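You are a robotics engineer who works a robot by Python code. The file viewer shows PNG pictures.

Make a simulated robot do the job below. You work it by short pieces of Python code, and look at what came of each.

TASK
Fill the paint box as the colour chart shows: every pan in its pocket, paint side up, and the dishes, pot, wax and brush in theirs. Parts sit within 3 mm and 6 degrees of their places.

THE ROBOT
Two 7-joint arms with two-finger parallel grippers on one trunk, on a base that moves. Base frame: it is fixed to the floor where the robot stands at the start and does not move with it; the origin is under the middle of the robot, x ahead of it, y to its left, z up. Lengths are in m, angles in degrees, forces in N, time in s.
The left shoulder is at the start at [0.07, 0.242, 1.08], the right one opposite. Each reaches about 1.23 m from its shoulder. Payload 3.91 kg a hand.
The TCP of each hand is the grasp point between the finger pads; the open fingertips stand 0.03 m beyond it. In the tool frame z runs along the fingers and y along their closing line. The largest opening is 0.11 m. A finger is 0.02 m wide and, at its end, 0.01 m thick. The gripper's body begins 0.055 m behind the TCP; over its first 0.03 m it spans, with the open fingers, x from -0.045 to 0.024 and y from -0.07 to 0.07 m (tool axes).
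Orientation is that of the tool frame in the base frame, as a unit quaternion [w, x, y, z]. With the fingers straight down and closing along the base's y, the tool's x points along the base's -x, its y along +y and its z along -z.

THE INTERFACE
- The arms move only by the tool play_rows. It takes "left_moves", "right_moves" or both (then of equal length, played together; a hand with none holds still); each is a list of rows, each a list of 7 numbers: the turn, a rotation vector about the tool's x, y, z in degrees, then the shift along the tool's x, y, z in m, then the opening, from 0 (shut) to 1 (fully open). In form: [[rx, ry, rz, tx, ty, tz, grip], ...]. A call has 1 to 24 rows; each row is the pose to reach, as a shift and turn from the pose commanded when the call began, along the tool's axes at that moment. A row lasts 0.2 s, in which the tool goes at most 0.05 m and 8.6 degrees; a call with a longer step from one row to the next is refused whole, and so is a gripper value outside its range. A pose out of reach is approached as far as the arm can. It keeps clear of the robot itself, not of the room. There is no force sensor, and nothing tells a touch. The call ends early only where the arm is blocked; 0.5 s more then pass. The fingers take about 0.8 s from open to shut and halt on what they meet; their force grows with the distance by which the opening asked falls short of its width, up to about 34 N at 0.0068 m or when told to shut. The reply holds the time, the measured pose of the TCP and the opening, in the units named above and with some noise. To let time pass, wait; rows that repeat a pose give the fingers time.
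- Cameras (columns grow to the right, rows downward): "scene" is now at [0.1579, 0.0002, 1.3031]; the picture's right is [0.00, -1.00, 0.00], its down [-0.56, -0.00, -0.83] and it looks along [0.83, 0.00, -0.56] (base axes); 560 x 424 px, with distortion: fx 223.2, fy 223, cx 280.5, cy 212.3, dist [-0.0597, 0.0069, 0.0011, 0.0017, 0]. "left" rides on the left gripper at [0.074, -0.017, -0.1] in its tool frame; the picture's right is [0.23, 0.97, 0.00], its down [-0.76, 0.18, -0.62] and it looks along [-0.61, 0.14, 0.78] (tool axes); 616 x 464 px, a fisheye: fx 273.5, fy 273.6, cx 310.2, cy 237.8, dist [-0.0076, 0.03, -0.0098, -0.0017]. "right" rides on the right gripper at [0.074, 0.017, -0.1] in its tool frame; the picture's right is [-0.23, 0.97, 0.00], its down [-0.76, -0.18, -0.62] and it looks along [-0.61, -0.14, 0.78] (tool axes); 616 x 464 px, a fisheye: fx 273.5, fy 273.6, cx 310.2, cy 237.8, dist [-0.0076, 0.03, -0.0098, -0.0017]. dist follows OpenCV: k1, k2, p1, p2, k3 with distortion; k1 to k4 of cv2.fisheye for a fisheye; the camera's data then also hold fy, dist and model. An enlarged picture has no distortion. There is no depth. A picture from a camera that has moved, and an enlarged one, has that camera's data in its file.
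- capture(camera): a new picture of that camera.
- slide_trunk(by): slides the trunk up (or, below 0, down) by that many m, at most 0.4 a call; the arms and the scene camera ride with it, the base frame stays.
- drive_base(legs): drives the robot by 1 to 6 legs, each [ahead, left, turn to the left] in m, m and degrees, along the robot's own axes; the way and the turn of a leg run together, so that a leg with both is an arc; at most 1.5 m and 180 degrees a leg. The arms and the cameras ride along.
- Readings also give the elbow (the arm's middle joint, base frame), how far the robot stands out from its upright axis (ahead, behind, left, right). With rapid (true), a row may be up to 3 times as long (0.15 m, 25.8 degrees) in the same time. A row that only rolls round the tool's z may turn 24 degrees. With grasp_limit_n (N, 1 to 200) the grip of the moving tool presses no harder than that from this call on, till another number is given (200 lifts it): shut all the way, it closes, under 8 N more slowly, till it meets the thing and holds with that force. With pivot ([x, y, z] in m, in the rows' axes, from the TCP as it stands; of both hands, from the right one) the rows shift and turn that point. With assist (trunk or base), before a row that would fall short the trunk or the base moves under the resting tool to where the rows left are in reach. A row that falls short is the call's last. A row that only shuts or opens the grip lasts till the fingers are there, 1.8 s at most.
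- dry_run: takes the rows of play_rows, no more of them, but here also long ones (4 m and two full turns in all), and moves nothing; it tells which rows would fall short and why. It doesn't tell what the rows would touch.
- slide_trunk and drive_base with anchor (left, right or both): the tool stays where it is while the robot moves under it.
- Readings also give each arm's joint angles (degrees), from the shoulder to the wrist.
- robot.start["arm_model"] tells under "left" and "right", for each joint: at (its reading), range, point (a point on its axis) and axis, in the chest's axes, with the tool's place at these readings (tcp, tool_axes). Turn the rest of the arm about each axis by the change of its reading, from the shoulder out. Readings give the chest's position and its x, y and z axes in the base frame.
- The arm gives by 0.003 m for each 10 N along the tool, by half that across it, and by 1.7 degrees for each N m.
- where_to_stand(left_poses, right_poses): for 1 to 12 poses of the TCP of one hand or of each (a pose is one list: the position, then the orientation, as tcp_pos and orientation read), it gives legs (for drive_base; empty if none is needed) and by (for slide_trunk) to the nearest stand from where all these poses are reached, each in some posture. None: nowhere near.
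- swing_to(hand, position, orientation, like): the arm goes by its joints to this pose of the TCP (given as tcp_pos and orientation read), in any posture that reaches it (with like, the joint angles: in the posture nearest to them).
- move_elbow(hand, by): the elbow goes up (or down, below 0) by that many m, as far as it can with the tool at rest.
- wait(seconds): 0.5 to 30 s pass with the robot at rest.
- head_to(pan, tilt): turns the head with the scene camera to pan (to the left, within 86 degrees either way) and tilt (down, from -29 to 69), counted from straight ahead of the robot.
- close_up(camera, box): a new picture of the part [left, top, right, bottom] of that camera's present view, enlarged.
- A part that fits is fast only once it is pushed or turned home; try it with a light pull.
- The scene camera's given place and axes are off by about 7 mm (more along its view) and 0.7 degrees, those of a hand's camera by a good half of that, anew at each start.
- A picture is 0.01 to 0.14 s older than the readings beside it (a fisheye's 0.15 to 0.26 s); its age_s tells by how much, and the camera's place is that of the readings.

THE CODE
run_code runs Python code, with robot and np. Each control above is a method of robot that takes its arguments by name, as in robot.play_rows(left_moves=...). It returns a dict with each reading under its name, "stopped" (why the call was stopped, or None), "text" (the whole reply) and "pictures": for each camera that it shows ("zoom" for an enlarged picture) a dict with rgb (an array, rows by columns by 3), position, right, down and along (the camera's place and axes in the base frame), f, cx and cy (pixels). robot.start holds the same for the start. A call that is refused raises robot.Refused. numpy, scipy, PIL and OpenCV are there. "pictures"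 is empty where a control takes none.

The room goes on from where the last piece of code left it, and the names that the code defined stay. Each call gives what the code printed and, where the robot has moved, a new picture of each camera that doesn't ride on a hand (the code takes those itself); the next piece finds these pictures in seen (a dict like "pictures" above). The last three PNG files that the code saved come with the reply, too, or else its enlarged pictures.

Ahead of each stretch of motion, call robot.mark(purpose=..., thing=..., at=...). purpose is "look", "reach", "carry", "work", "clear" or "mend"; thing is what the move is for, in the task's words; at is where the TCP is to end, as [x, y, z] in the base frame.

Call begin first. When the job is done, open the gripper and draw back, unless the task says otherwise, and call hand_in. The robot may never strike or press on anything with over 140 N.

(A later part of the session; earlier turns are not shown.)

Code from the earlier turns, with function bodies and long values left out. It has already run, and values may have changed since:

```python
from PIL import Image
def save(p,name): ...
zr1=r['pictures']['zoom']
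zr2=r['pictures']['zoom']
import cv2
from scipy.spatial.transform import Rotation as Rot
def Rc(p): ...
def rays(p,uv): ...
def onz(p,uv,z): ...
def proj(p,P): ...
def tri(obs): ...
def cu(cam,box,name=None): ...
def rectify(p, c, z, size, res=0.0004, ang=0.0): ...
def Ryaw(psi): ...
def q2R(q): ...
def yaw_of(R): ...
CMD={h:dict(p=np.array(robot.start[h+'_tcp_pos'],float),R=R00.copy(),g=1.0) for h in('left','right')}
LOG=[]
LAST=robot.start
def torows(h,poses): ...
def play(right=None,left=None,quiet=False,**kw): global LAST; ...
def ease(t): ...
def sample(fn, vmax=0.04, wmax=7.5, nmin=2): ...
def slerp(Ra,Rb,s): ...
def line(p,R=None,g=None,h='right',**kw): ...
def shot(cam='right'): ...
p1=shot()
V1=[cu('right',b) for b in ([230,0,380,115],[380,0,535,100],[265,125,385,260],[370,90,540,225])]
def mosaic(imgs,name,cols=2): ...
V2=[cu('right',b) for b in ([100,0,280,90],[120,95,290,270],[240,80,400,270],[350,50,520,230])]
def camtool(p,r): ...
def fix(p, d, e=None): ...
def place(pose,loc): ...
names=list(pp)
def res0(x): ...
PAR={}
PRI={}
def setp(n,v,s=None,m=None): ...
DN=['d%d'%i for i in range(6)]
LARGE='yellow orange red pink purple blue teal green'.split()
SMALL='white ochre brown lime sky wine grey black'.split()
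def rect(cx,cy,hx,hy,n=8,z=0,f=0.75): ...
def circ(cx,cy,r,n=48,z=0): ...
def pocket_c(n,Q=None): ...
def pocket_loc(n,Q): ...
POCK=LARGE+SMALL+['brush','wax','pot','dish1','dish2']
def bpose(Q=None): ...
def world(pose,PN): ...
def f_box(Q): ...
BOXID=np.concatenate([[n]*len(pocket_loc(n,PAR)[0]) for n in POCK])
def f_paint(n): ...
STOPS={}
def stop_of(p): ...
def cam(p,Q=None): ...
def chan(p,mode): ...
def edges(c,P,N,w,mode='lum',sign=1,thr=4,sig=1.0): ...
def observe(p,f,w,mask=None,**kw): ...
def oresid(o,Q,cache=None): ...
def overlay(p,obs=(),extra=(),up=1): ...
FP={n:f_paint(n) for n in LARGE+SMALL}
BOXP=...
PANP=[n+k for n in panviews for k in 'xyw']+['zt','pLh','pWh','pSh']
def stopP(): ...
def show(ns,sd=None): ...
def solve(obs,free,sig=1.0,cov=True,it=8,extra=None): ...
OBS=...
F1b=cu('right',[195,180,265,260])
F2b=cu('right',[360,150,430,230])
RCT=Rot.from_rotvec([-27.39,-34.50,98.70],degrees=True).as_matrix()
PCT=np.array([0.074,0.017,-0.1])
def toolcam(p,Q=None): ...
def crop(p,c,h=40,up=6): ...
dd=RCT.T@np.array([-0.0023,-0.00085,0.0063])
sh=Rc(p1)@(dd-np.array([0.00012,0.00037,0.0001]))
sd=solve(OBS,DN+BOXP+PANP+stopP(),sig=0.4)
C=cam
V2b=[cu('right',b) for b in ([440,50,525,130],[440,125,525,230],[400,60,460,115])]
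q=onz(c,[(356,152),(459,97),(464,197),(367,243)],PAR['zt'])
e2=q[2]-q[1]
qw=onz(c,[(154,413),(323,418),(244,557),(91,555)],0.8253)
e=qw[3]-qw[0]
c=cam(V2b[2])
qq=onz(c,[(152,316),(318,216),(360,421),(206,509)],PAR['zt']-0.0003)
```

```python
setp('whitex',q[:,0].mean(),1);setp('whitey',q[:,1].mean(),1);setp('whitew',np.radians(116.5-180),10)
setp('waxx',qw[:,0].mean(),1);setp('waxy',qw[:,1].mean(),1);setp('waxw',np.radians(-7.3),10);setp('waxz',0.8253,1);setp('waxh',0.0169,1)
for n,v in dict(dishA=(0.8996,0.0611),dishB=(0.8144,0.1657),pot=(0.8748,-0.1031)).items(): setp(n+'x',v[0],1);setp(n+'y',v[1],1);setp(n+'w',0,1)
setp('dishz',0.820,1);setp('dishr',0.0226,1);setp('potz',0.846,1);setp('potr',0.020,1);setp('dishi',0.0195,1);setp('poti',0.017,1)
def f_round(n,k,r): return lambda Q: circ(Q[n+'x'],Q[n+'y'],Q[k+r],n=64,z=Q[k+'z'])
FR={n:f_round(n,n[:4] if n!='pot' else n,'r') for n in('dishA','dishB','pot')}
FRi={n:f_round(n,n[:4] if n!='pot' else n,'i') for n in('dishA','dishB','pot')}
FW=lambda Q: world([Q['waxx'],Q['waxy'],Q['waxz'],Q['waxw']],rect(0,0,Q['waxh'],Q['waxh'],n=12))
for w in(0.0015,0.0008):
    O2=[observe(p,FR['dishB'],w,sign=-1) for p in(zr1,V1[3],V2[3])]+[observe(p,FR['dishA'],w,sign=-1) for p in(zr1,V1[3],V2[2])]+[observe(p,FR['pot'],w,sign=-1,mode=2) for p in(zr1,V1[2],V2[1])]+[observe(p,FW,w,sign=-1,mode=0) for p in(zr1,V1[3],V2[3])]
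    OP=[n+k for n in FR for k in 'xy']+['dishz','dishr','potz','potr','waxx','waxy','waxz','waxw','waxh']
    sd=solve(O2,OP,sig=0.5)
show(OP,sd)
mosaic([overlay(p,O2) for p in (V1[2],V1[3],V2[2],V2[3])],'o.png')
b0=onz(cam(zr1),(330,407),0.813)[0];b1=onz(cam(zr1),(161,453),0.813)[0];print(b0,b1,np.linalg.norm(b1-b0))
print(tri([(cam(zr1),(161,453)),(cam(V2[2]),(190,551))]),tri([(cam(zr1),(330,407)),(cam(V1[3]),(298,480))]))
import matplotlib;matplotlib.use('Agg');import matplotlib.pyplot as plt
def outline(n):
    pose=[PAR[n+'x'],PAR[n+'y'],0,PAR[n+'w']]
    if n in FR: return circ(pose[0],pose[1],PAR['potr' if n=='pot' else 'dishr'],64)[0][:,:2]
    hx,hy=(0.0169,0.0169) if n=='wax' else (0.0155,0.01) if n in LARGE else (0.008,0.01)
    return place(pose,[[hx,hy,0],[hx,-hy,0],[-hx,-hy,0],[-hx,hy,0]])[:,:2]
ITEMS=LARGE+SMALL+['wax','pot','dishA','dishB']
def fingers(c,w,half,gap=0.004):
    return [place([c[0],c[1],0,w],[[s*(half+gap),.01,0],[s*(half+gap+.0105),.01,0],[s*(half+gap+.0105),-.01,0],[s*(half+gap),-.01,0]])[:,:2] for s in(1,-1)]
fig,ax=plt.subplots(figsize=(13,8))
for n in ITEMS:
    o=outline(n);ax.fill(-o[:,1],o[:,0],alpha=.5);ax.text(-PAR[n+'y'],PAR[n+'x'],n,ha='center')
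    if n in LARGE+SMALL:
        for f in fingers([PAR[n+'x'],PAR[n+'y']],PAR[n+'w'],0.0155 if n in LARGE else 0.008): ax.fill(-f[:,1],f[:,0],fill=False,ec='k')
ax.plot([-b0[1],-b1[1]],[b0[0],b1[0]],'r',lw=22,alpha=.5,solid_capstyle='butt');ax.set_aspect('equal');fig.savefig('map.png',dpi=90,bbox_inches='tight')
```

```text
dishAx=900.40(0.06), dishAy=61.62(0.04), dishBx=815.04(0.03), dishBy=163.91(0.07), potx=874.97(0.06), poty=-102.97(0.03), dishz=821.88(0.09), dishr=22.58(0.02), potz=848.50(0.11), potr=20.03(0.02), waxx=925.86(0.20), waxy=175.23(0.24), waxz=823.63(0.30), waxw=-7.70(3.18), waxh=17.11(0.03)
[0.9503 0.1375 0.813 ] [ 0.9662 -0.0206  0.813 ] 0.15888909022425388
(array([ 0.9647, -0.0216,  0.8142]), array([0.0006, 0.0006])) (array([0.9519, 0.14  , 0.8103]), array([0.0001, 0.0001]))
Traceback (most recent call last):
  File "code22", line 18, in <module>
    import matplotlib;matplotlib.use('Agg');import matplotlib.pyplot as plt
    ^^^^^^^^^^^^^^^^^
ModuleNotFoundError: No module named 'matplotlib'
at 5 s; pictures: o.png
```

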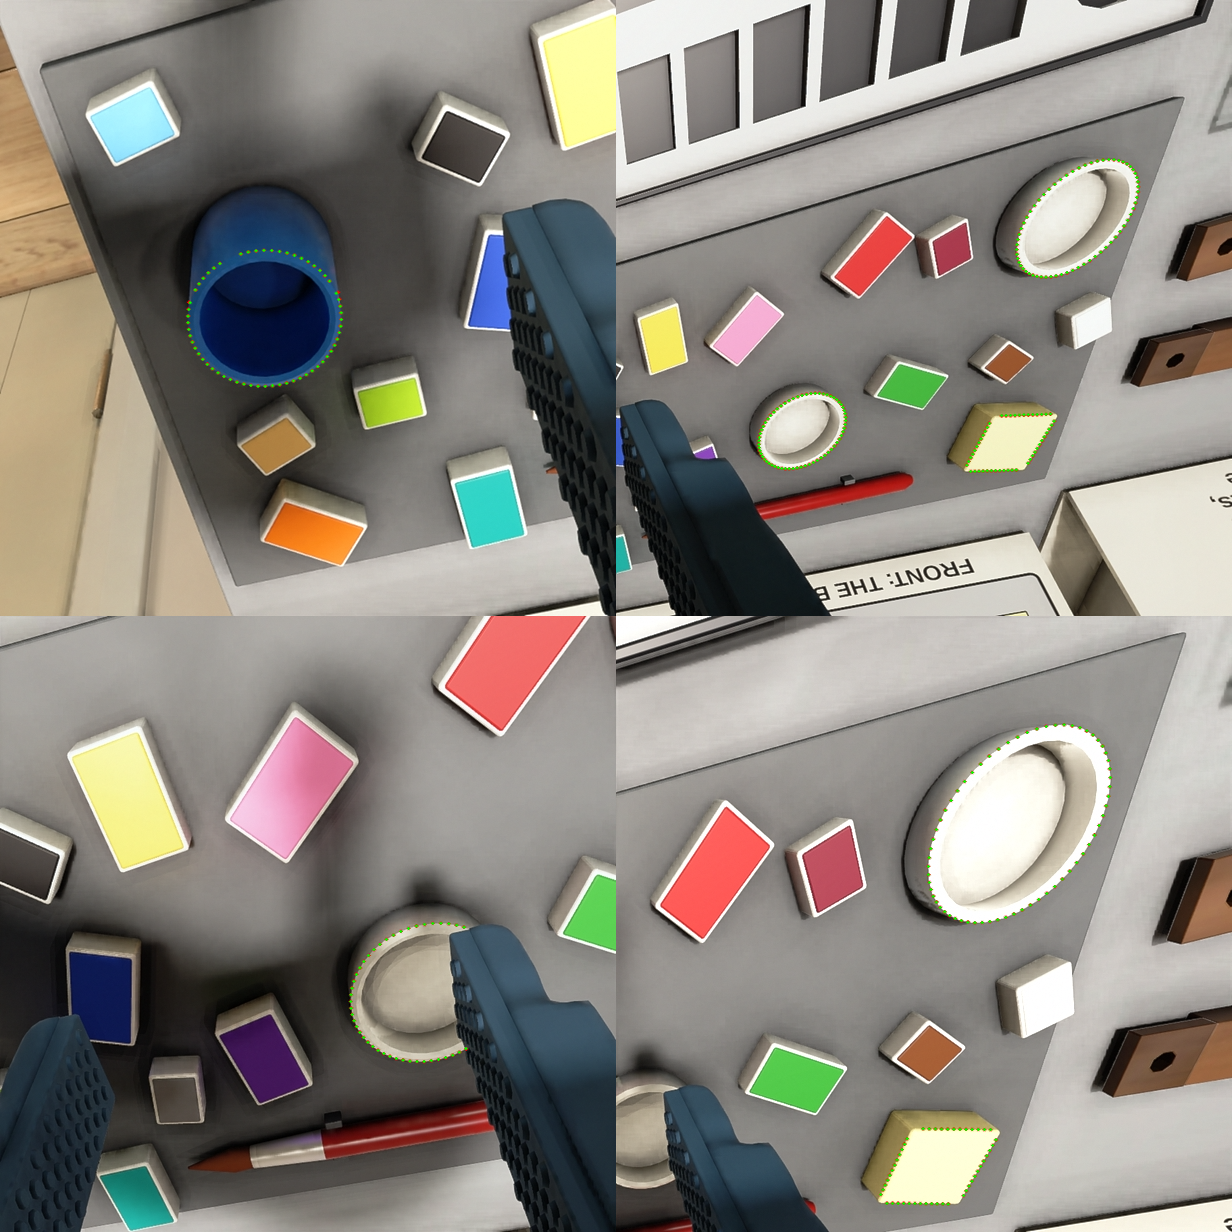

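```python
def outline(n):
    pose=[PAR[n+'x'],PAR[n+'y'],0,PAR[n+'w']]
    if n in FR: return circ(pose[0],pose[1],PAR['potr' if n=='pot' else 'dishr'],64)[0][:,:2]
    hx,hy=(0.017,0.017) if n=='wax' else (0.0155,0.01) if n in LARGE else (0.008,0.01)
    return place(pose,[[hx,hy,0],[hx,-hy,0],[-hx,-hy,0],[-hx,hy,0]])[:,:2]
ITEMS=LARGE+SMALL+['wax','pot','dishA','dishB']
def fingers(c,w,half,gap=0.004):
    return [place([c[0],c[1],0,w],[[s*(half+gap),.01,0],[s*(half+gap+.0105),.01,0],[s*(half+gap+.0105),-.01,0],[s*(half+gap),-.01,0]])[:,:2] for s in(1,-1)]
im=np.full((750,1200,3),255,np.uint8)
px=lambda P:np.c_[(0.23-np.asarray(P)[:,1])*3000,(1.02-np.asarray(P)[:,0])*3000].round().astype(np.int32)
cv2.polylines(im,[px([[0.9519,0.14],[0.9647,-0.0216]])],False,(255,150,150),33)
for n in ITEMS:
    cv2.fillPoly(im,[px(outline(n))],(170,200,230));cv2.putText(im,n,tuple(map(int,px([[PAR[n+'x'],PAR[n+'y']+.008]])[0])),0,0.5,(0,0,0))
for n in LARGE+SMALL:
    for f in fingers([PAR[n+'x'],PAR[n+'y']],PAR[n+'w'],0.0155 if n in LARGE else 0.008): cv2.polylines(im,[px(f)],True,(0,0,0),1)
for n,w,h in (('dishA',96,.0226),('dishB',96+40,.0226),('wax',82.3,.017)):
    for f in fingers([PAR[n+'x'],PAR[n+'y']],np.radians(w),h,0.005): cv2.polylines(im,[px(f)],True,(255,0,0),1)
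Image.fromarray(im).save('map.png')
```

```text
at 5 s; pictures: map.png
```

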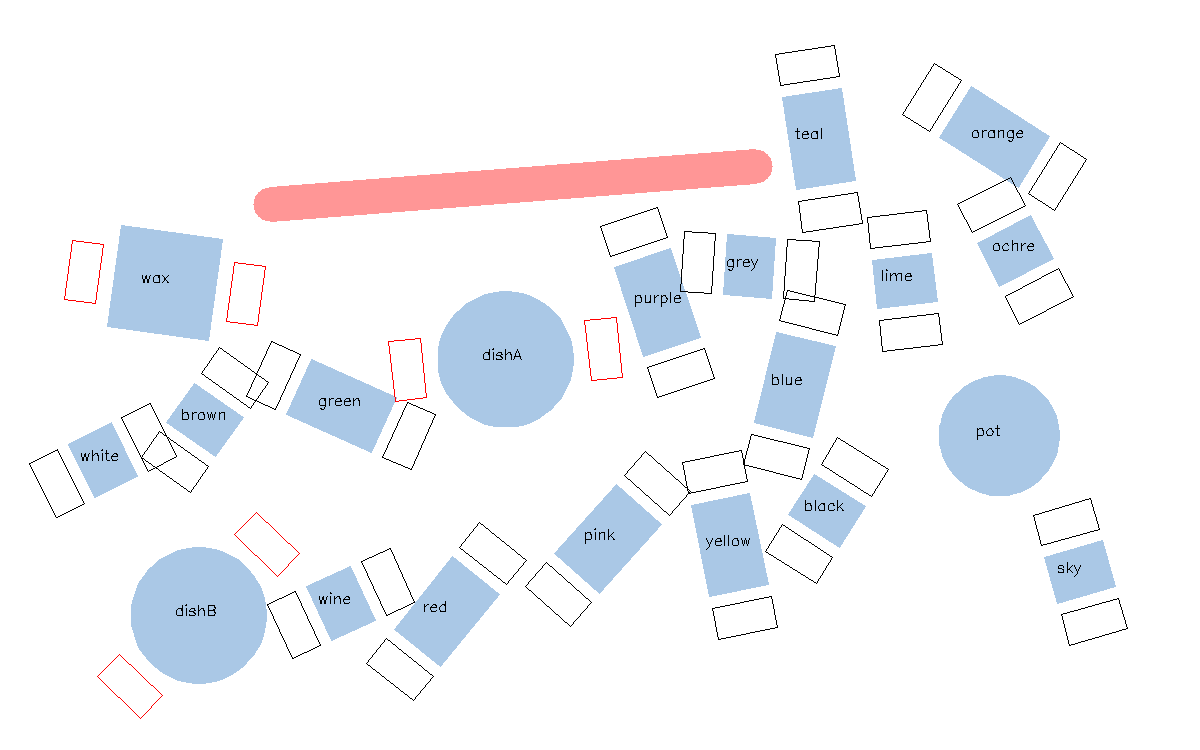

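```python
# pocket depth and rim height
c=cam(V2[0]);top=onz(c,[(329,177),(394,303)],PAR['bz'])
for dz in(0.004,0.005,0.006): print(dz,proj(c,top-[0,0,dz]).round(1).tolist())
print('rim FR',tri([(cam(V1[0]),(17,78)),(cam(zr2),(36,363))]), 'rim outer',tri([(cam(V1[0]),(192,603)),(cam(V2[0]),(354,455)),(cam(zr1),(48,298))]))
Image.fromarray(crop(V2[0],(380,240),h=110,up=4)).save('d.png')
def toolpose(p):
    R=Rc(p);U,_,Vt=np.linalg.svd(R);R=U@Vt@RCT.T
    return np.asarray(p['position'])-R@PCT,R
ERR=dict(p=np.zeros(3),R=np.eye(3))
def upd(p=None,show=True):
    p=p or shot();tp,tR=toolpose(p);C=CMD['right']
    ERR['p']=tp-C['p'];ERR['R']=tR@C['R'].T
    if show: print('tool',tp,'yaw %.2f'%yaw_of(tR),'tilt',Rot.from_matrix(tR@Ryaw(yaw_of(tR)).T).as_rotvec(degrees=True)[:2].round(2),'ERR',(ERR['p']*1000).round(2),Rot.from_matrix(ERR['R']).as_rotvec(degrees=True).round(2))
    return p
def c_of(p,R): return np.asarray(p,float)-ERR['p'],ERR['R'].T@R
upd()
TRAY=0.8055
robot.mark(purpose='reach',thing='dish',at=[0.9004,0.0616,0.845])
pc,Rcmd=c_of([PAR['dishAx'],PAR['dishAy'],0.8218+0.03+0.012],Ryaw(-34))
r=play(line(pc,Rcmd,0.056/0.11));p3=upd();save(p3,'p3.png')
```

```text
0.004 [[337.3, 182.8], [399.6, 305.2]]
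0.005 [[339.3, 184.2], [401.0, 305.8]]
0.006 [[341.2, 185.6], [402.4, 306.3]]
rim FR (array([ 0.6625, -0.1532,  0.8142]), array([0.0001, 0.0001])) rim outer (array([ 0.7872, -0.1436,  0.8142]), array([0.0006, 0.0002, 0.0007]))
tool [0.8595 0.0214 0.9281] yaw 6.01 tilt [-0.32 -0.03] ERR [-2.47  1.37  3.1 ] [-0.32 -0.03  0.01]
t=7.1 tcp [0.9008 0.0604 0.8624] err mm [-2.07  0.16  1.7 ] rot err [-0.    0.23  0.04] w 0.0558 q [89.7, 15.6, -91.3, 74.4, -89.8, 87.9, -87.2]
tool [0.9012 0.0619 0.865 ] yaw -34.11 tilt [0.48 0.19] ERR [-1.66  1.62  4.27] [ 0.15  0.16 -0.1 ]
at 7 s; pictures: scene, d.png, p3.png
```

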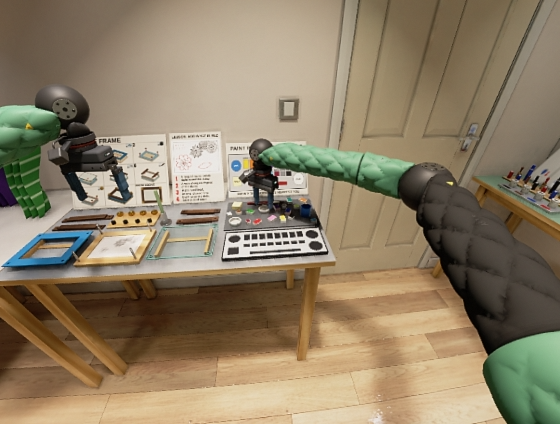

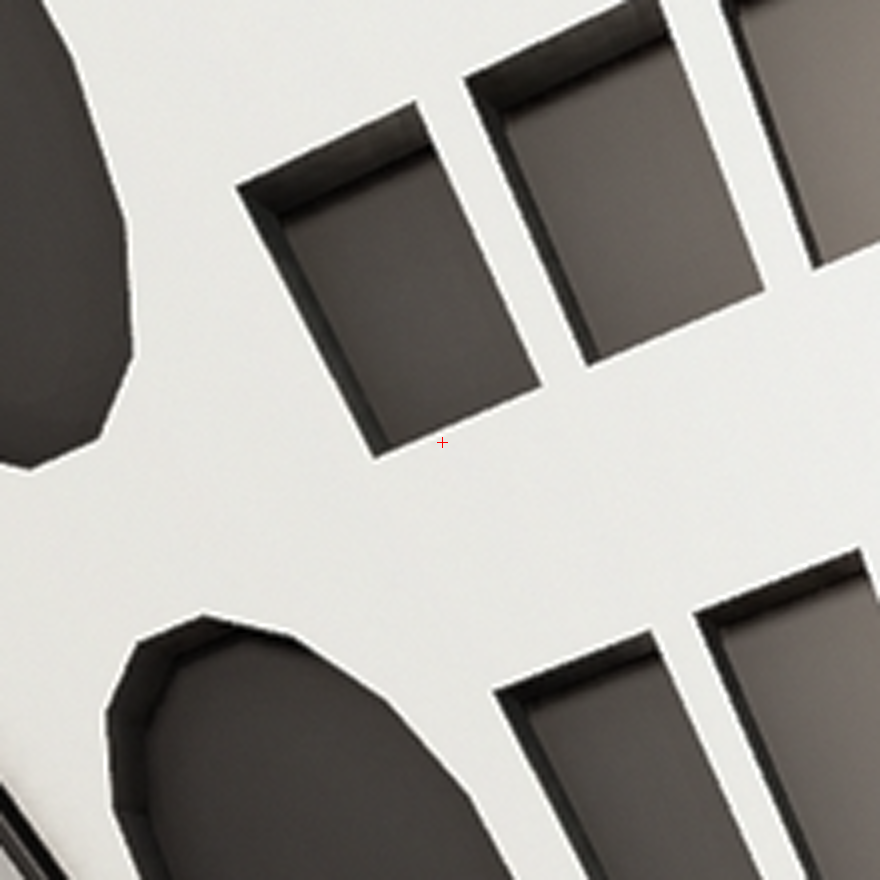

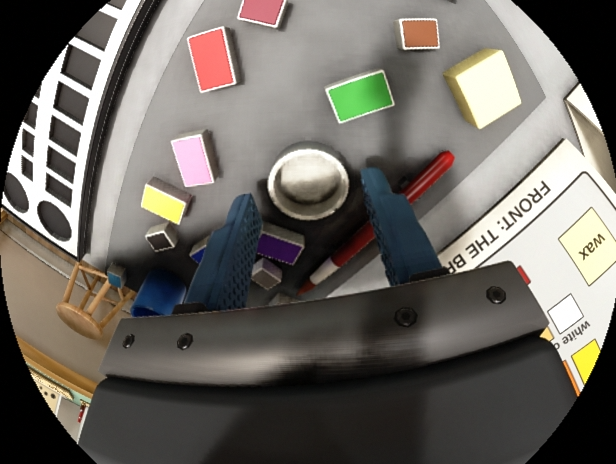

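```python
V3=[cu('right',b) for b in ([235,120,395,250],[170,0,330,120],[315,10,530,140],[125,110,255,265],[10,20,150,245])]
for p in V3: stop_of(p)
def loosen():
    for s in STOPS.values():
        for i in range(6): PRI[s+str(i)]=(0,np.radians(0.1) if i<3 else 0.001)
loosen()
def sp(p): return [stop_of(p)+str(i) for i in range(6)]
for w in(0.003,0.0015,0.0008):
    O3=[observe(V3[0],FR['dishA'],w,sign=-1),observe(V3[4],f_box,w)]+[observe(V3[k],FP[n],min(w,0.002),mode='min') for k,n in[(1,'red'),(1,'wine'),(2,'green'),(2,'brown'),(3,'pink'),(3,'yellow'),(3,'black')]]
    sd=solve(O3,sp(V3[0]),sig=0.5)
    show(sp(V3[0]));print([np.median(np.abs(oresid(o,PAR))).round(2) for o in O3 if len(o['idx'])])
mosaic([overlay(p,O3) for p in V3],'o.png',3)
```

```text
s4_0=-0.44, s4_1=-0.06, s4_2=0.36, s4_3=-0.47, s4_4=-0.04, s4_5=-2.34
[np.float64(0.19), np.float64(0.1), np.float64(0.37), np.float64(0.38), np.float64(0.17), np.float64(0.32), np.float64(0.58), np.float64(0.22), np.float64(0.1)]
s4_0=-0.46, s4_1=-0.07, s4_2=0.37, s4_3=-0.51, s4_4=-0.02, s4_5=-2.36
[np.float64(0.16), np.float64(0.08), np.float64(0.36), np.float64(0.45), np.float64(0.21), np.float64(0.24), np.float64(0.58), np.float64(0.17), np.float64(0.07)]
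s4_0=-0.46, s4_1=-0.07, s4_2=0.37, s4_3=-0.51, s4_4=-0.02, s4_5=-2.36
[np.float64(0.16), np.float64(0.08), np.float64(0.36), np.float64(0.45), np.float64(0.2), np.float64(0.25), np.float64(0.58), np.float64(0.17), np.float64(0.07)]
at 7 s; pictures: o.png
```

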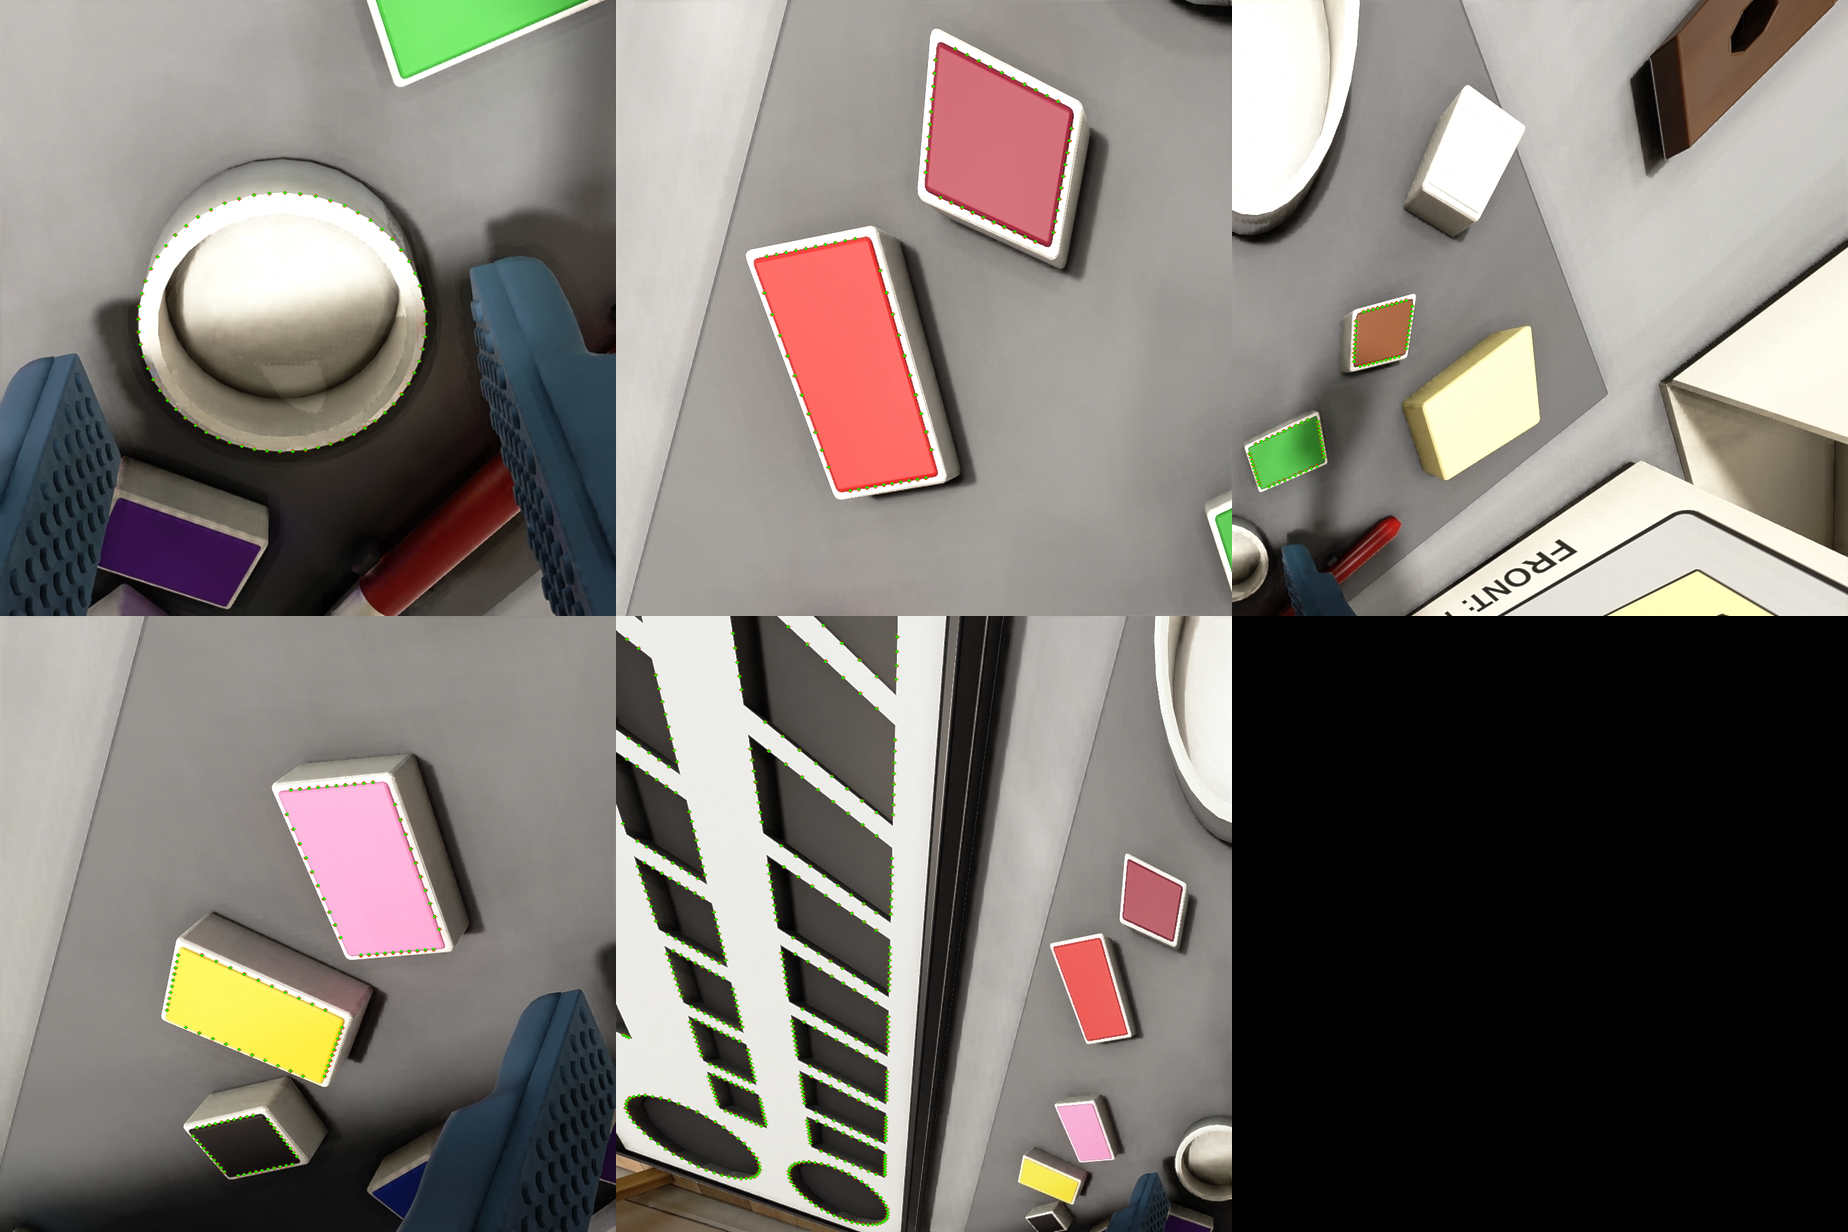

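```python
OBS=[o for o in OBS if o['p'] is not zr1 or o['f'] is f_box]
ALL=OBS+O2+O3
for n in ('whitex','whitey','whitew'): pass
sd=solve(ALL,DN+BOXP+PANP+OP+stopP(),sig=0.5)
show(DN,sd);show(BOXP,sd);show(PANP[-4:]+OP,sd);show(stopP())
def vtool(p):
    c=cam(p);t=toolcam(p);R=Rc(c)@Rc(t).T;return c['position']-R@t['position'],R
def rv(R): return Rot.from_matrix(R).as_rotvec(degrees=True)
def cmp(p,r,C=None):
    vp,vR=vtool(p);tp,tR=toolpose(p);m=np.array(r['right_tcp_pos']);mR=q2R(r['right_orientation'])
    print('vis',vp,'| vis-cam',((vp-tp)*1000).round(1),rv(vR@tR.T).round(2),'| vis-tcp',((vp-m)*1000).round(1),rv(vR@mR.T).round(2),*(('| vis-cmd',((vp-C['p'])*1000).round(1),rv(vR@C['R'].T).round(2)) if C else ()))
cmp(zr1,robot.start);cmp(V1[0],LOG[0]['r'],LOG[0]['cmd']);cmp(V2[0],LOG[1]['r'],LOG[1]['cmd']);cmp(V3[0],LOG[2]['r'],LOG[2]['cmd'])
for uv in [(78,354),(121,456),(470,267)]: print(onz(toolcam(V3[0]),uv,0.03)*1000)
```

```text
d0=-0.60(0.91), d1=0.38(2.01), d2=-0.05(2.41), d3=-0.31(0.05), d4=-2.02(0.05), d5=6.44(0.05)
bx=708.35(0.55), by=15.05(0.56), bz=813.74(0.87), bw=5.96(2.92), pitch=26.02(0.07), Lh=15.85(0.04), SX=-8.32(0.11), Sh=8.34(0.02), Ph=10.31(0.03), BX=-44.36(0.20), Bh=6.09(0.03), BY=-0.04(0.03), Bl=81.31(0.22), WX=-30.34(0.17), WY=133.10(0.35), Wh=17.27(0.05), PX=27.73(0.04), PY=133.15(0.35), Pr=20.37(0.06), D1X=27.69(0.03), D2X=-30.34(0.17), DY=-133.12(0.35), Dr=22.95(0.06)
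zt=818.80(0.86), pLh=14.43(0.04), pWh=8.91(0.02), pSh=6.91(0.02), dishAx=900.45(0.71), dishAy=61.10(0.71), dishBx=815.34(0.82), dishBy=163.26(0.78), potx=874.91(0.61), poty=-103.12(0.62), dishz=822.81(0.85), dishr=22.52(0.06), potz=849.48(0.80), potr=19.99(0.06), waxx=926.11(0.96), waxy=174.65(0.95), waxz=824.33(0.92), waxw=-7.74(4.31), waxh=17.09(0.06)
s0_0=0.07, s0_1=0.08, s0_2=-0.12, s0_3=0.02, s0_4=-0.72, s0_5=1.37, s1_0=0.12, s1_1=0.08, s1_2=-0.05, s1_3=0.49, s1_4=1.13, s1_5=-0.71, s2_0=0.03, s2_1=0.04, s2_2=-0.09, s2_3=-0.18, s2_4=0.17, s2_5=1.03, s3_0=0.00, s3_1=0.00, s3_2=0.00, s3_3=0.00, s3_4=0.00, s3_5=0.00, s4_0=-0.32, s4_1=-0.07, s4_2=0.28, s4_3=-0.32, s4_4=-0.57, s4_5=-1.69
vis [ 0.7592 -0.2895  1.1461] | vis-cam [-0.3  0.1  1. ] [ 0.03  0.04 -0.09] | vis-tcp [0.5 1.5 2.7] [-0.04  0.08 -0.12]
vis [ 0.7987 -0.0972  1.0226] | vis-cam [ 0.3  1.3 -0.8] [ 0.12  0.08 -0.05] | vis-tcp [ 0.3  2.2 -0.2] [ 0.14  0.06 -0.11] | vis-cmd [-1.3  2.8  2.6] [-0.2   0.17 -0.02]
vis [0.8593 0.0206 0.9291] | vis-cam [-0.1 -0.8  1.3] [ 0.07  0.08 -0.12] | vis-tcp [0.5 1.2 1.4] [ 0.08  0.09 -0.08] | vis-cmd [-2.7  0.6  4.1] [-0.26  0.07 -0.12]
vis [0.9013 0.061  0.8636] | vis-cam [ 0.  -0.8 -1.3] [-0.32 -0.07  0.28] | vis-tcp [0.5 0.6 1.2] [-0.16 -0.14  0.14] | vis-cmd [-1.6  0.8  2.9] [-0.16  0.09  0.18]
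[[  9.7765 -28.9588  30.    ]]
[[ -9.1202 -28.8671  30.    ]]
[[10.5358 28.5669 30.    ]]
at 7 s; pictures: none, as the robot has not moved
```

```python
PRI['pitch']=(0.026,1e-6)
sd=solve(ALL,DN+BOXP+PANP+OP+stopP(),sig=0.5)
show(BOXP);show(PANP[-4:]+OP)
TRAY=PAR['zt']-0.0125
def upd_v(p,show=True):
    tp,tR=vtool(p);C=CMD['right']
    ERR['p']=tp-C['p'];ERR['R']=tR@C['R'].T
    if show: print('vtool',tp,'yaw %.2f'%yaw_of(tR),'tilt',rv(tR@Ryaw(yaw_of(tR)).T)[:2].round(2),'ERR',(ERR['p']*1000).round(2),rv(ERR['R']).round(2))
def sm(t): t=min(1,max(0,t));return t*t*(3-2*t)
def sample2(fn,vmax=0.042,wmax=7.5,zw=2.2):
    ss=np.linspace(0,1,161);P=[fn(s) for s in ss]
    d=np.array([max(np.linalg.norm((P[i+1][0]-P[i][0])*[1,1,zw])/vmax,np.degrees(Rot.from_matrix(P[i][1].T@P[i+1][1]).magnitude())/wmax,1e-6) for i in range(160)])
    c=np.r_[0,np.cumsum(d)];L=c[-1];N=2
    while True:
        t=np.arange(N)+0.5; v=np.minimum(1,np.minimum((t/1.8),((N-t)/3.0)**1.5))
        if L/v.sum()<=1.08: break
        N+=1
    u=np.cumsum(v)/v.sum()*L
    return [fn(float(np.interp(x,c,ss))) for x in u]
def arc(p,R,g,zc,a=0.17,b=0.9):
    C=CMD['right'];p0=C['p'];R0=C['R'];g0=C['g'];p=np.asarray(p,float);zc=max(zc,p0[2],p[2])
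    y0=yaw_of(R0);y1=yaw_of(R)
    def fn(s):
        h=sm((s-a)/(b-a));q=p0+(p-p0)*h;q[2]=p0[2]+(zc-p0[2])*sm(s/0.35)-(zc-p[2])*sm((s-0.62)/0.38)
        return q,slerp(R0,R,h),(g if s>0.3 else g0)
    return sample2(fn)
def straight(p,R=None,g=None,steps=(0.35,0.75,0.95,1.0),lat=None):
    C=CMD['right'];p=np.asarray(p,float);R=C['R'] if R is None else R;g=C['g'] if g is None else g
    lat=lat or steps
    return [(C['p']+(p-C['p'])*[l,l,s],slerp(C['R'],R,l),g) for s,l in zip(steps,lat)]
def pocket_w(n,z=0): return place(bpose(),list(pocket_c(n))+[z])[0]
upd_v(V3[0])
tip=0.0095
tgt=[PAR['dishAx'],PAR['dishAy'],TRAY+tip+0.03]
robot.mark(purpose='reach',thing='dish',at=[float(v) for v in tgt])
pc,Rcmd=c_of(tgt,Ryaw(-34))
rows=straight(pc,Rcmd,lat=(0.7,1,1,1));rows.append((pc,Rcmd,0.0))
r=play(rows,grasp_limit_n=12)
p4=shot();G4=cu('right',[235,120,395,250],'g.png');print(toolpose(p4)[0],vtool(G4)[0])
```

```text
bx=708.37, by=14.99, bz=813.97, bw=5.96, pitch=26.00, Lh=15.83, SX=-8.29, Sh=8.33, Ph=10.30, BX=-44.29, Bh=6.08, BY=-0.04, Bl=81.24, WX=-30.29, WY=132.99, Wh=17.25, PX=27.73, PY=133.03, Pr=20.35, D1X=27.69, D2X=-30.29, DY=-133.01, Dr=22.93
zt=819.02, pLh=14.42, pWh=8.90, pSh=6.90, dishAx=900.34, dishAy=61.01, dishBx=815.29, dishBy=163.08, potx=874.82, poty=-103.08, dishz=823.03, dishr=22.50, potz=849.68, potr=19.98, waxx=925.97, waxy=174.46, waxz=824.54, waxw=-7.74, waxh=17.08
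vtool [0.9012 0.0609 0.8637] yaw -33.83 tilt [0.16 0.12] ERR [-1.69  0.64  3.04] [-0.16  0.09  0.18]
t=9.4 tcp [0.9001 0.0586 0.8456] err mm [-1.92 -1.77  2.62] rot err [-0.27  0.12  0.1 ] w 0.0437 q [88.9, 15.6, -92.0, 74.5, -90.8, 87.1, -87.0]
[0.8999 0.0606 0.8466] [0.8999 0.0606 0.8466]
at 9 s; pictures: scene, g.png
```

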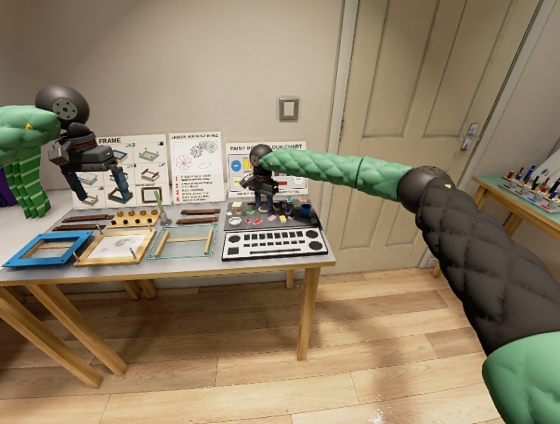

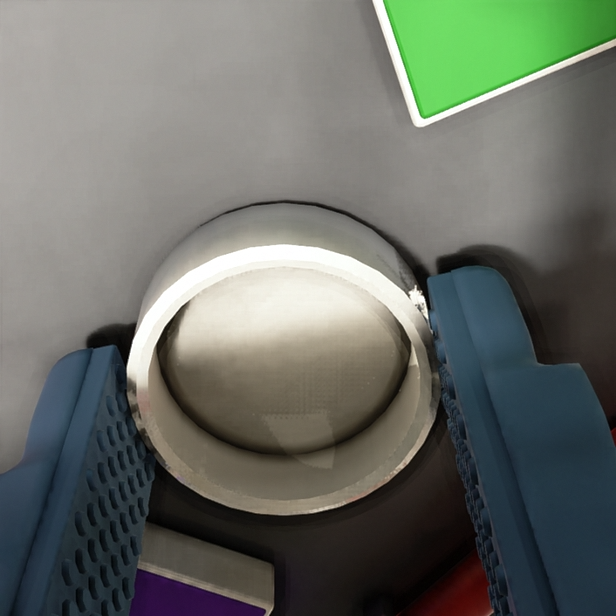

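```python
WHERE={n:'tray' for n in ITEMS+['brush']};HELD=dict(n=None)
HGT={n:0.0125 for n in LARGE+SMALL};HGT.update(dishA=PAR['dishz']-TRAY,dishB=PAR['dishz']-TRAY,pot=PAR['potz']-TRAY,wax=PAR['waxz']-TRAY,brush=0.011)
DEPTH=0.0054
DEST={n:n for n in ITEMS+['brush']};DEST.update(dishA='dish1',dishB='dish2')
def halfdims(n): return (0.0155,0.01) if n in LARGE else (0.008,0.01) if n in SMALL else (0.017,0.017) if n=='wax' else (0.02,0.02) if n=='pot' else (0.0055,0.081) if n=='brush' else (0.0225,0.0225)
setp('brushx',0.9583,1);setp('brushy',0.0592,1);setp('brushw',np.radians(4.5),1)
def Rz(w): return Rot.from_euler('z',w).as_matrix()
def occluders(p,skip=None):
    B=[];tp,tR=vtool(p);w=p.get('w',LAST['right_grip_width'])/2
    def tb(lo,hi): lo=np.array(lo);hi=np.array(hi);B.append((tp+tR@(lo+hi)/2,tR,np.abs(hi-lo)/2,False))
    for s in(1,-1):
        tb([-.011,s*(w-.0003),0.0],[.011,s*(w+.0115),.031]);tb([-.012,s*(w-.0003),-.06],[.012,s*(w+.019),.012])
    tb([-.045,-.075,-.08],[.026,.075,-.053])
    for n,wh in WHERE.items():
        if n==skip: continue
        h=np.r_[halfdims(n),HGT[n]/2]+0.0006;cyl=n in FR
        if wh=='tray': B.append((np.array([PAR[n+'x'],PAR[n+'y'],TRAY+HGT[n]/2]),Rz(PAR[n+'w']),h,cyl))
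        elif wh=='box': B.append((pocket_w(DEST[n],HGT[n]/2-DEPTH),Rz(PAR['bw']),h,cyl))
        elif wh=='hand':
            op,oR=held_tool();B.append((tp+tR@(op-oR[:,2]*HGT[n]/2),tR@oR,h,cyl))
    return B
def visible(p,P,skip=None):
    o=cam(p)['position'];ok=np.ones(len(P),bool);ts=np.linspace(0.004,0.75,150)**1.6*1.55
    for c,R,h,cyl in occluders(p,skip):
        a=(P-c)@R;d=(o-c)@R-a
        d=np.where(np.abs(d)<1e-9,1e-9,d);t1=(-h-a)/d;t2=(h-a)/d;tn=np.minimum(t1,t2).max(1);tf=np.maximum(t1,t2).min(1)
        hit=(tn<tf)&(tf>0)&(tn<1)
        if cyl and hit.any():
            tc=np.clip(-(a[:,:2]*d[:,:2]).sum(1)/(d[:,:2]**2).sum(1),np.maximum(tn,0),tf)
            hit&=np.linalg.norm(a[:,:2]+tc[:,None]*d[:,:2],axis=1)<h[0]
        ok&=~hit
    return ok
def zoom_on(raw,P,m=8):
    uv=proj(cam(raw),P);lo=uv.min(0)-m;hi=uv.max(0)+m
    lo=np.clip(lo,0,[596,444]);hi=np.clip(hi,lo+20,[616,464])
    z=cu('right',np.r_[lo,hi].round());z['w']=LAST['right_grip_width'];return z
def newstop(raw):
    s=stop_of(raw);raw['w']=LAST['right_grip_width']
    for i in range(6): PRI[s+str(i)]=(0,np.radians(0.25) if i<3 else 0.002)
    return s
def top_loc(n,Q):
    if n in LARGE+SMALL: return rect(0,0,Q['pLh'] if n in LARGE else Q['pSh'],Q['pWh'],n=14,f=0.85)
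    if n=='wax': return rect(0,0,Q['waxh'],Q['waxh'],n=14,f=0.85)
    return circ(0,0,Q['potr' if n=='pot' else 'dishr'],64)
def top_kw(n): return dict(mode='min',sign=1) if n in LARGE+SMALL else dict(mode=0,sign=-1) if n=='wax' else dict(mode=2,sign=-1) if n=='pot' else dict(sign=-1)
FT={n:(lambda n:lambda Q:world([Q[n+'x'],Q[n+'y'],TRAY+HGT[n],Q[n+'w']],top_loc(n,Q)))(n) for n in ITEMS}
def obs_vis(p,f,w,skip=None,**kw): return observe(p,f,w,mask=visible(p,f(PAR)[0],skip),**kw)
def inview(raw,P):
    uv=proj(cam(raw),P);a=((P-cam(raw)['position'])@cam(raw)['along'])/np.linalg.norm(P-cam(raw)['position'],axis=1)
    return (uv[:,0]>5)&(uv[:,0]<611)&(uv[:,1]>3)&(uv[:,1]<460)&(a>0.45)
def med(O): return np.array([np.median(np.abs(oresid(o,PAR))) for o in O if len(o['idx'])]).round(2)
def loc_tray(target,ws=(0.003,0.0012,0.0006),moved=False,nmax=4):
    raw=shot();newstop(raw);tp=vtool(raw)[0]
    cand=[n for n in LARGE+SMALL if WHERE[n]=='tray' and n!=target and n!='white']
    cand=[n for n in cand if (inview(raw,FT[n](PAR)[0])&visible(raw,FT[n](PAR)[0],n)).mean()>0.9]
    cand.sort(key=lambda n:np.hypot(PAR[n+'x']-tp[0],PAR[n+'y']-tp[1]));cand=cand[:nmax]
    Z={n:zoom_on(raw,FT[n](PAR)[0],14) for n in cand+[target]}
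    Pb=f_box(PAR)[0];k=inview(raw,Pb)&visible(raw,Pb);zb=None
    if k.sum()>60:
        d=np.linalg.norm(Pb-cam(raw)['position'],axis=1);ang=((Pb-cam(raw)['position'])@cam(raw)['along'])/d
        j=np.argmax(np.where(k,ang-2*d,-9));zb=zoom_on(raw,Pb[k&(np.linalg.norm(Pb-Pb[j],axis=1)<0.09)],4)
    for i,w in enumerate(ws):
        O=[obs_vis(Z[n],FT[n],min(w,0.002),skip=n,**top_kw(n)) for n in Z if not(moved and n==target and i==0 and cand)]
        if zb is not None: O.append(obs_vis(zb,f_box,w))
        fr=[target+'x',target+'y']+([] if target in FR else [target+'w']) if (moved and (i>0 or not cand)) else []
        sd=solve(O,sp(raw)+fr,sig=0.5,it=5)
    print('loc',cand,[len(o['idx']) for o in O],med(O),'sd z %.2f'%(sd[sp(raw)[5]]*1000))
    return raw,Z,O
# held object: pose of the centre of its top face in the tool frame
for k in ('hx','hy','hz','ha','hb','hw'): setp(k,0,1)
def held_tool(Q=None):
    Q=Q or PAR;return np.array([Q['hx'],Q['hy'],Q['hz']]),Rot.from_rotvec([Q['ha'],Q['hb'],Q['hw']]).as_matrix()@HELD['R']
def set_held(n,raw):
    tp,tR=vtool(raw);op=tR.T@(np.array([PAR[n+'x'],PAR[n+'y'],TRAY+HGT[n]])-tp)
    HELD.update(n=n,R=tR.T@Rz(PAR[n+'w']));WHERE[n]='hand'
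    for k,v,s in zip(('hx','hy','hz','ha','hb','hw'),list(op)+[0,0,0],(0.001,0.001,0.00015,0.003,0.003,0.03)): setp(k,v,s)
    print('held',n,(op*1000).round(2),'X axis in tool',HELD['R'][:,0].round(4),'Z',HELD['R'][:,2].round(4))
PAR['dishAw']=np.radians(56)
raw,Z,O=loc_tray('dishA',moved=True)
print(PAR['dishAx'],PAR['dishAy']);set_held('dishA',raw);upd_v(raw);cmp(raw,LAST,CMD['right'])
mosaic([overlay(o['p'],O) for o in O],'o.png',3)
```

```text
loc ['green', 'pink', 'red', 'yellow'] [56, 56, 56, 56, 51, 348] [0.23 0.67 0.17 0.46 0.6  0.07] sd z 0.01
0.8998009320513792 0.06047237136654024
held dishA [ 0.35 -0.16 23.44] X axis in tool [0.0023 1.     0.0001] Z [ 0.0002  0.0001 -1.    ]
vtool [0.9002 0.0604 0.8465] yaw -34.13 tilt [0.01 0.01] ERR [-1.84  0.03  3.48] [-0.15  0.09  0.05]
vis [0.9002 0.0604 0.8465] | vis-cam [ 0.3 -0.2 -0.2] [ 0.11  0.05 -0.03] | vis-tcp [0.1 1.8 0.9] [ 0.12 -0.03 -0.05] | vis-cmd [-1.8  0.   3.5] [-0.15  0.09  0.05]
at 9 s; pictures: o.png
```

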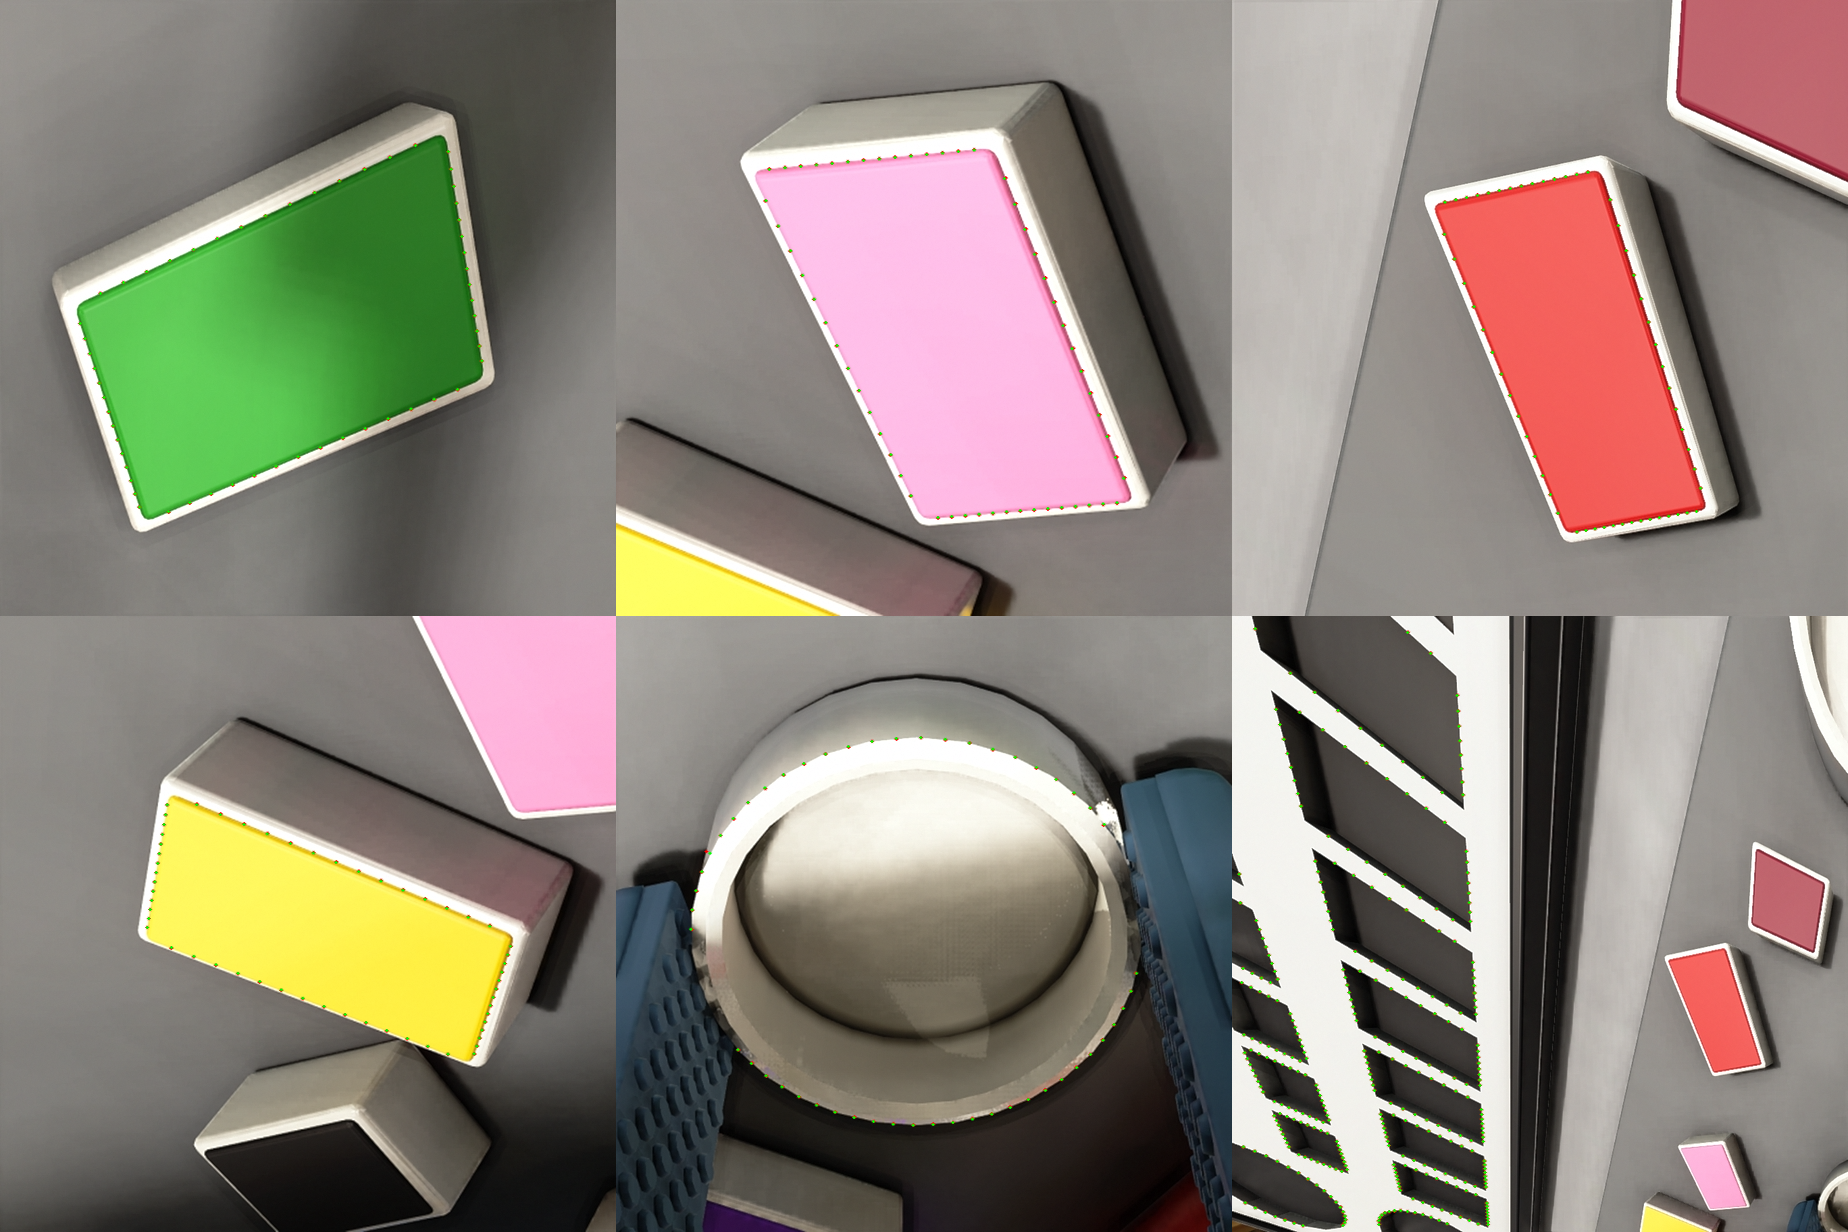

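```python
def tool_for(clear,yaw=None):
    n=HELD['n'];op,oR=held_tool()
    if n in FR:
        # keep the object's axis upright, tool yaw as asked
        R=Ryaw(yaw);z=R@oR[:,2];ax=np.cross(z,[0,0,1]);R=Rot.from_rotvec(ax).as_matrix()@R
    else:
        Rs=[Rz(PAR['bw']+k*np.pi/2)@oR.T for k in (range(4) if n=='wax' else (0,2))]
        R=min(Rs,key=lambda R:abs((yaw_of(R)-yaw+180)%360-180))
    return pocket_w(DEST[n],clear+HGT[n])-R@op,R
def carry(yaw,clear=0.005,zc=None):
    n=HELD['n'];p,R=tool_for(clear,yaw);HELD['yaw']=yaw
    robot.mark(purpose='carry',thing=NAME(n),at=[float(v) for v in tool_for(-DEPTH,yaw)[0]])
    pc,Rcmd=c_of(p,R);zc=zc or CMD['right']['p'][2]+0.035
    rows=arc(pc,Rcmd,CMD['right']['g'],zc);print(len(rows),'rows')
    return play(rows)
def NAME(n): return n+' pan' if n in LARGE+SMALL else 'dish' if n.startswith('dish') else n
def f_held(p):
    def f(Q):
        c=cam(p,Q);t=toolcam(p,Q);R=Rc(c)@Rc(t).T;tp=c['position']-R@t['position']
        op,oR=held_tool(Q);P,N=top_loc(HELD['n'],Q)
        return tp+(P@oR.T+op)@R.T,N@(R@oR).T
    return f
def rel_now(raw):
    n=HELD['n'];tp,tR=vtool(raw);op,oR=held_tool();Rb=Rz(PAR['bw'])
    bot=tp+tR@(op-oR[:,2]*HGT[n]);d=Rb.T@(bot-pocket_w(DEST[n]));M=Rb.T@tR@oR
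    per=90 if n=='wax' else 180
    yw=(np.degrees(np.arctan2(M[1,0],M[0,0]))+per/2)%per-per/2
    return d,yw,np.degrees(M[:2,2])
def loc_box(ws=(0.003,0.001,0.0005),hfree=('hx','hy','hz','hw'),pic=True,R=0.055):
    n=HELD['n'];raw=shot();newstop(raw)
    Pb=f_box(PAR)[0];free=np.array([not any(WHERE[m]=='box' and DEST[m]==b for m in WHERE) for b in POCK]);fm=free[[POCK.index(b) for b in BOXID]]
    k=inview(raw,Pb)&visible(raw,Pb)&fm;c0=pocket_w(DEST[n])
    zh=zoom_on(raw,np.r_[f_held(raw)(PAR)[0],Pb[BOXID==DEST[n]]],14)
    Zs=[zh]
    dist=np.linalg.norm(Pb-c0,axis=1)
    for kk in (k&(dist<R),k&(dist>=R)&(dist<0.12)):
        if kk.sum()>15: Zs.append(zoom_on(raw,Pb[kk],6))
    fh=f_held(zh)
    for i,w in enumerate(ws):
        O=[observe(z,f_box,w,mask=fm&visible(z,Pb)) for z in Zs]
        sd=solve(O,sp(raw),sig=0.5,it=5)
    for w in (0.001,0.0005):
        Oh=[obs_vis(zh,fh,w,skip=n,**top_kw(n))]
        solve(Oh,[h for h in hfree if not(h=='hw' and n in FR)],sig=1.0,it=5)
    d,yw,tl=rel_now(raw);O=O+Oh
    print('locbox',[len(o['idx']) for o in O],med(O),'held',(held_tool()[0]*1000).round(2),'hw %.2f'%np.degrees(PAR['hw']))
    print('  REL bottom-pocket mm',(d*1000).round(2),'yaw %.2f'%yw,'tilt',tl.round(2))
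    upd_v(raw)
    if pic: mosaic([overlay(z,O) for z in Zs],'o.png',3)
    return raw,Zs,O
carry(-34,0.006)
raw,Zs,O=loc_box();cmp(raw,LAST,CMD['right'])
```

```text
10 rows
t=12.5 tcp [ 0.7516 -0.1134  0.8588] err mm [-0.33  1.13  2.37] rot err [-0.38  0.15 -0.03] w 0.0437 q [90.5, 39.6, -92.9, 106.3, -90.9, 87.2, -79.3]
locbox [34, 145, 352, 49] [0.55 0.28 0.18 0.32] held [ 0.25 -0.18 23.64] hw 0.00
  REL bottom-pocket mm [ 0.5  -0.03  6.33] yaw 50.00 tilt [0.03 0.12]
vtool [ 0.7505 -0.1143  0.8604] yaw -34.17 tilt [-0.11  0.03] ERR [-1.39  0.21  4.01] [-0.27  0.12 -0.13]
vis [ 0.7505 -0.1143  0.8604] | vis-cam [-1.6 -1.1  0.5] [ 0.04  0.01 -0.06] | vis-tcp [-1.1 -0.9  1.6] [ 0.11 -0.04 -0.09] | vis-cmd [-1.4  0.2  4. ] [-0.27  0.12 -0.13]
at 13 s; pictures: scene, o.png
```

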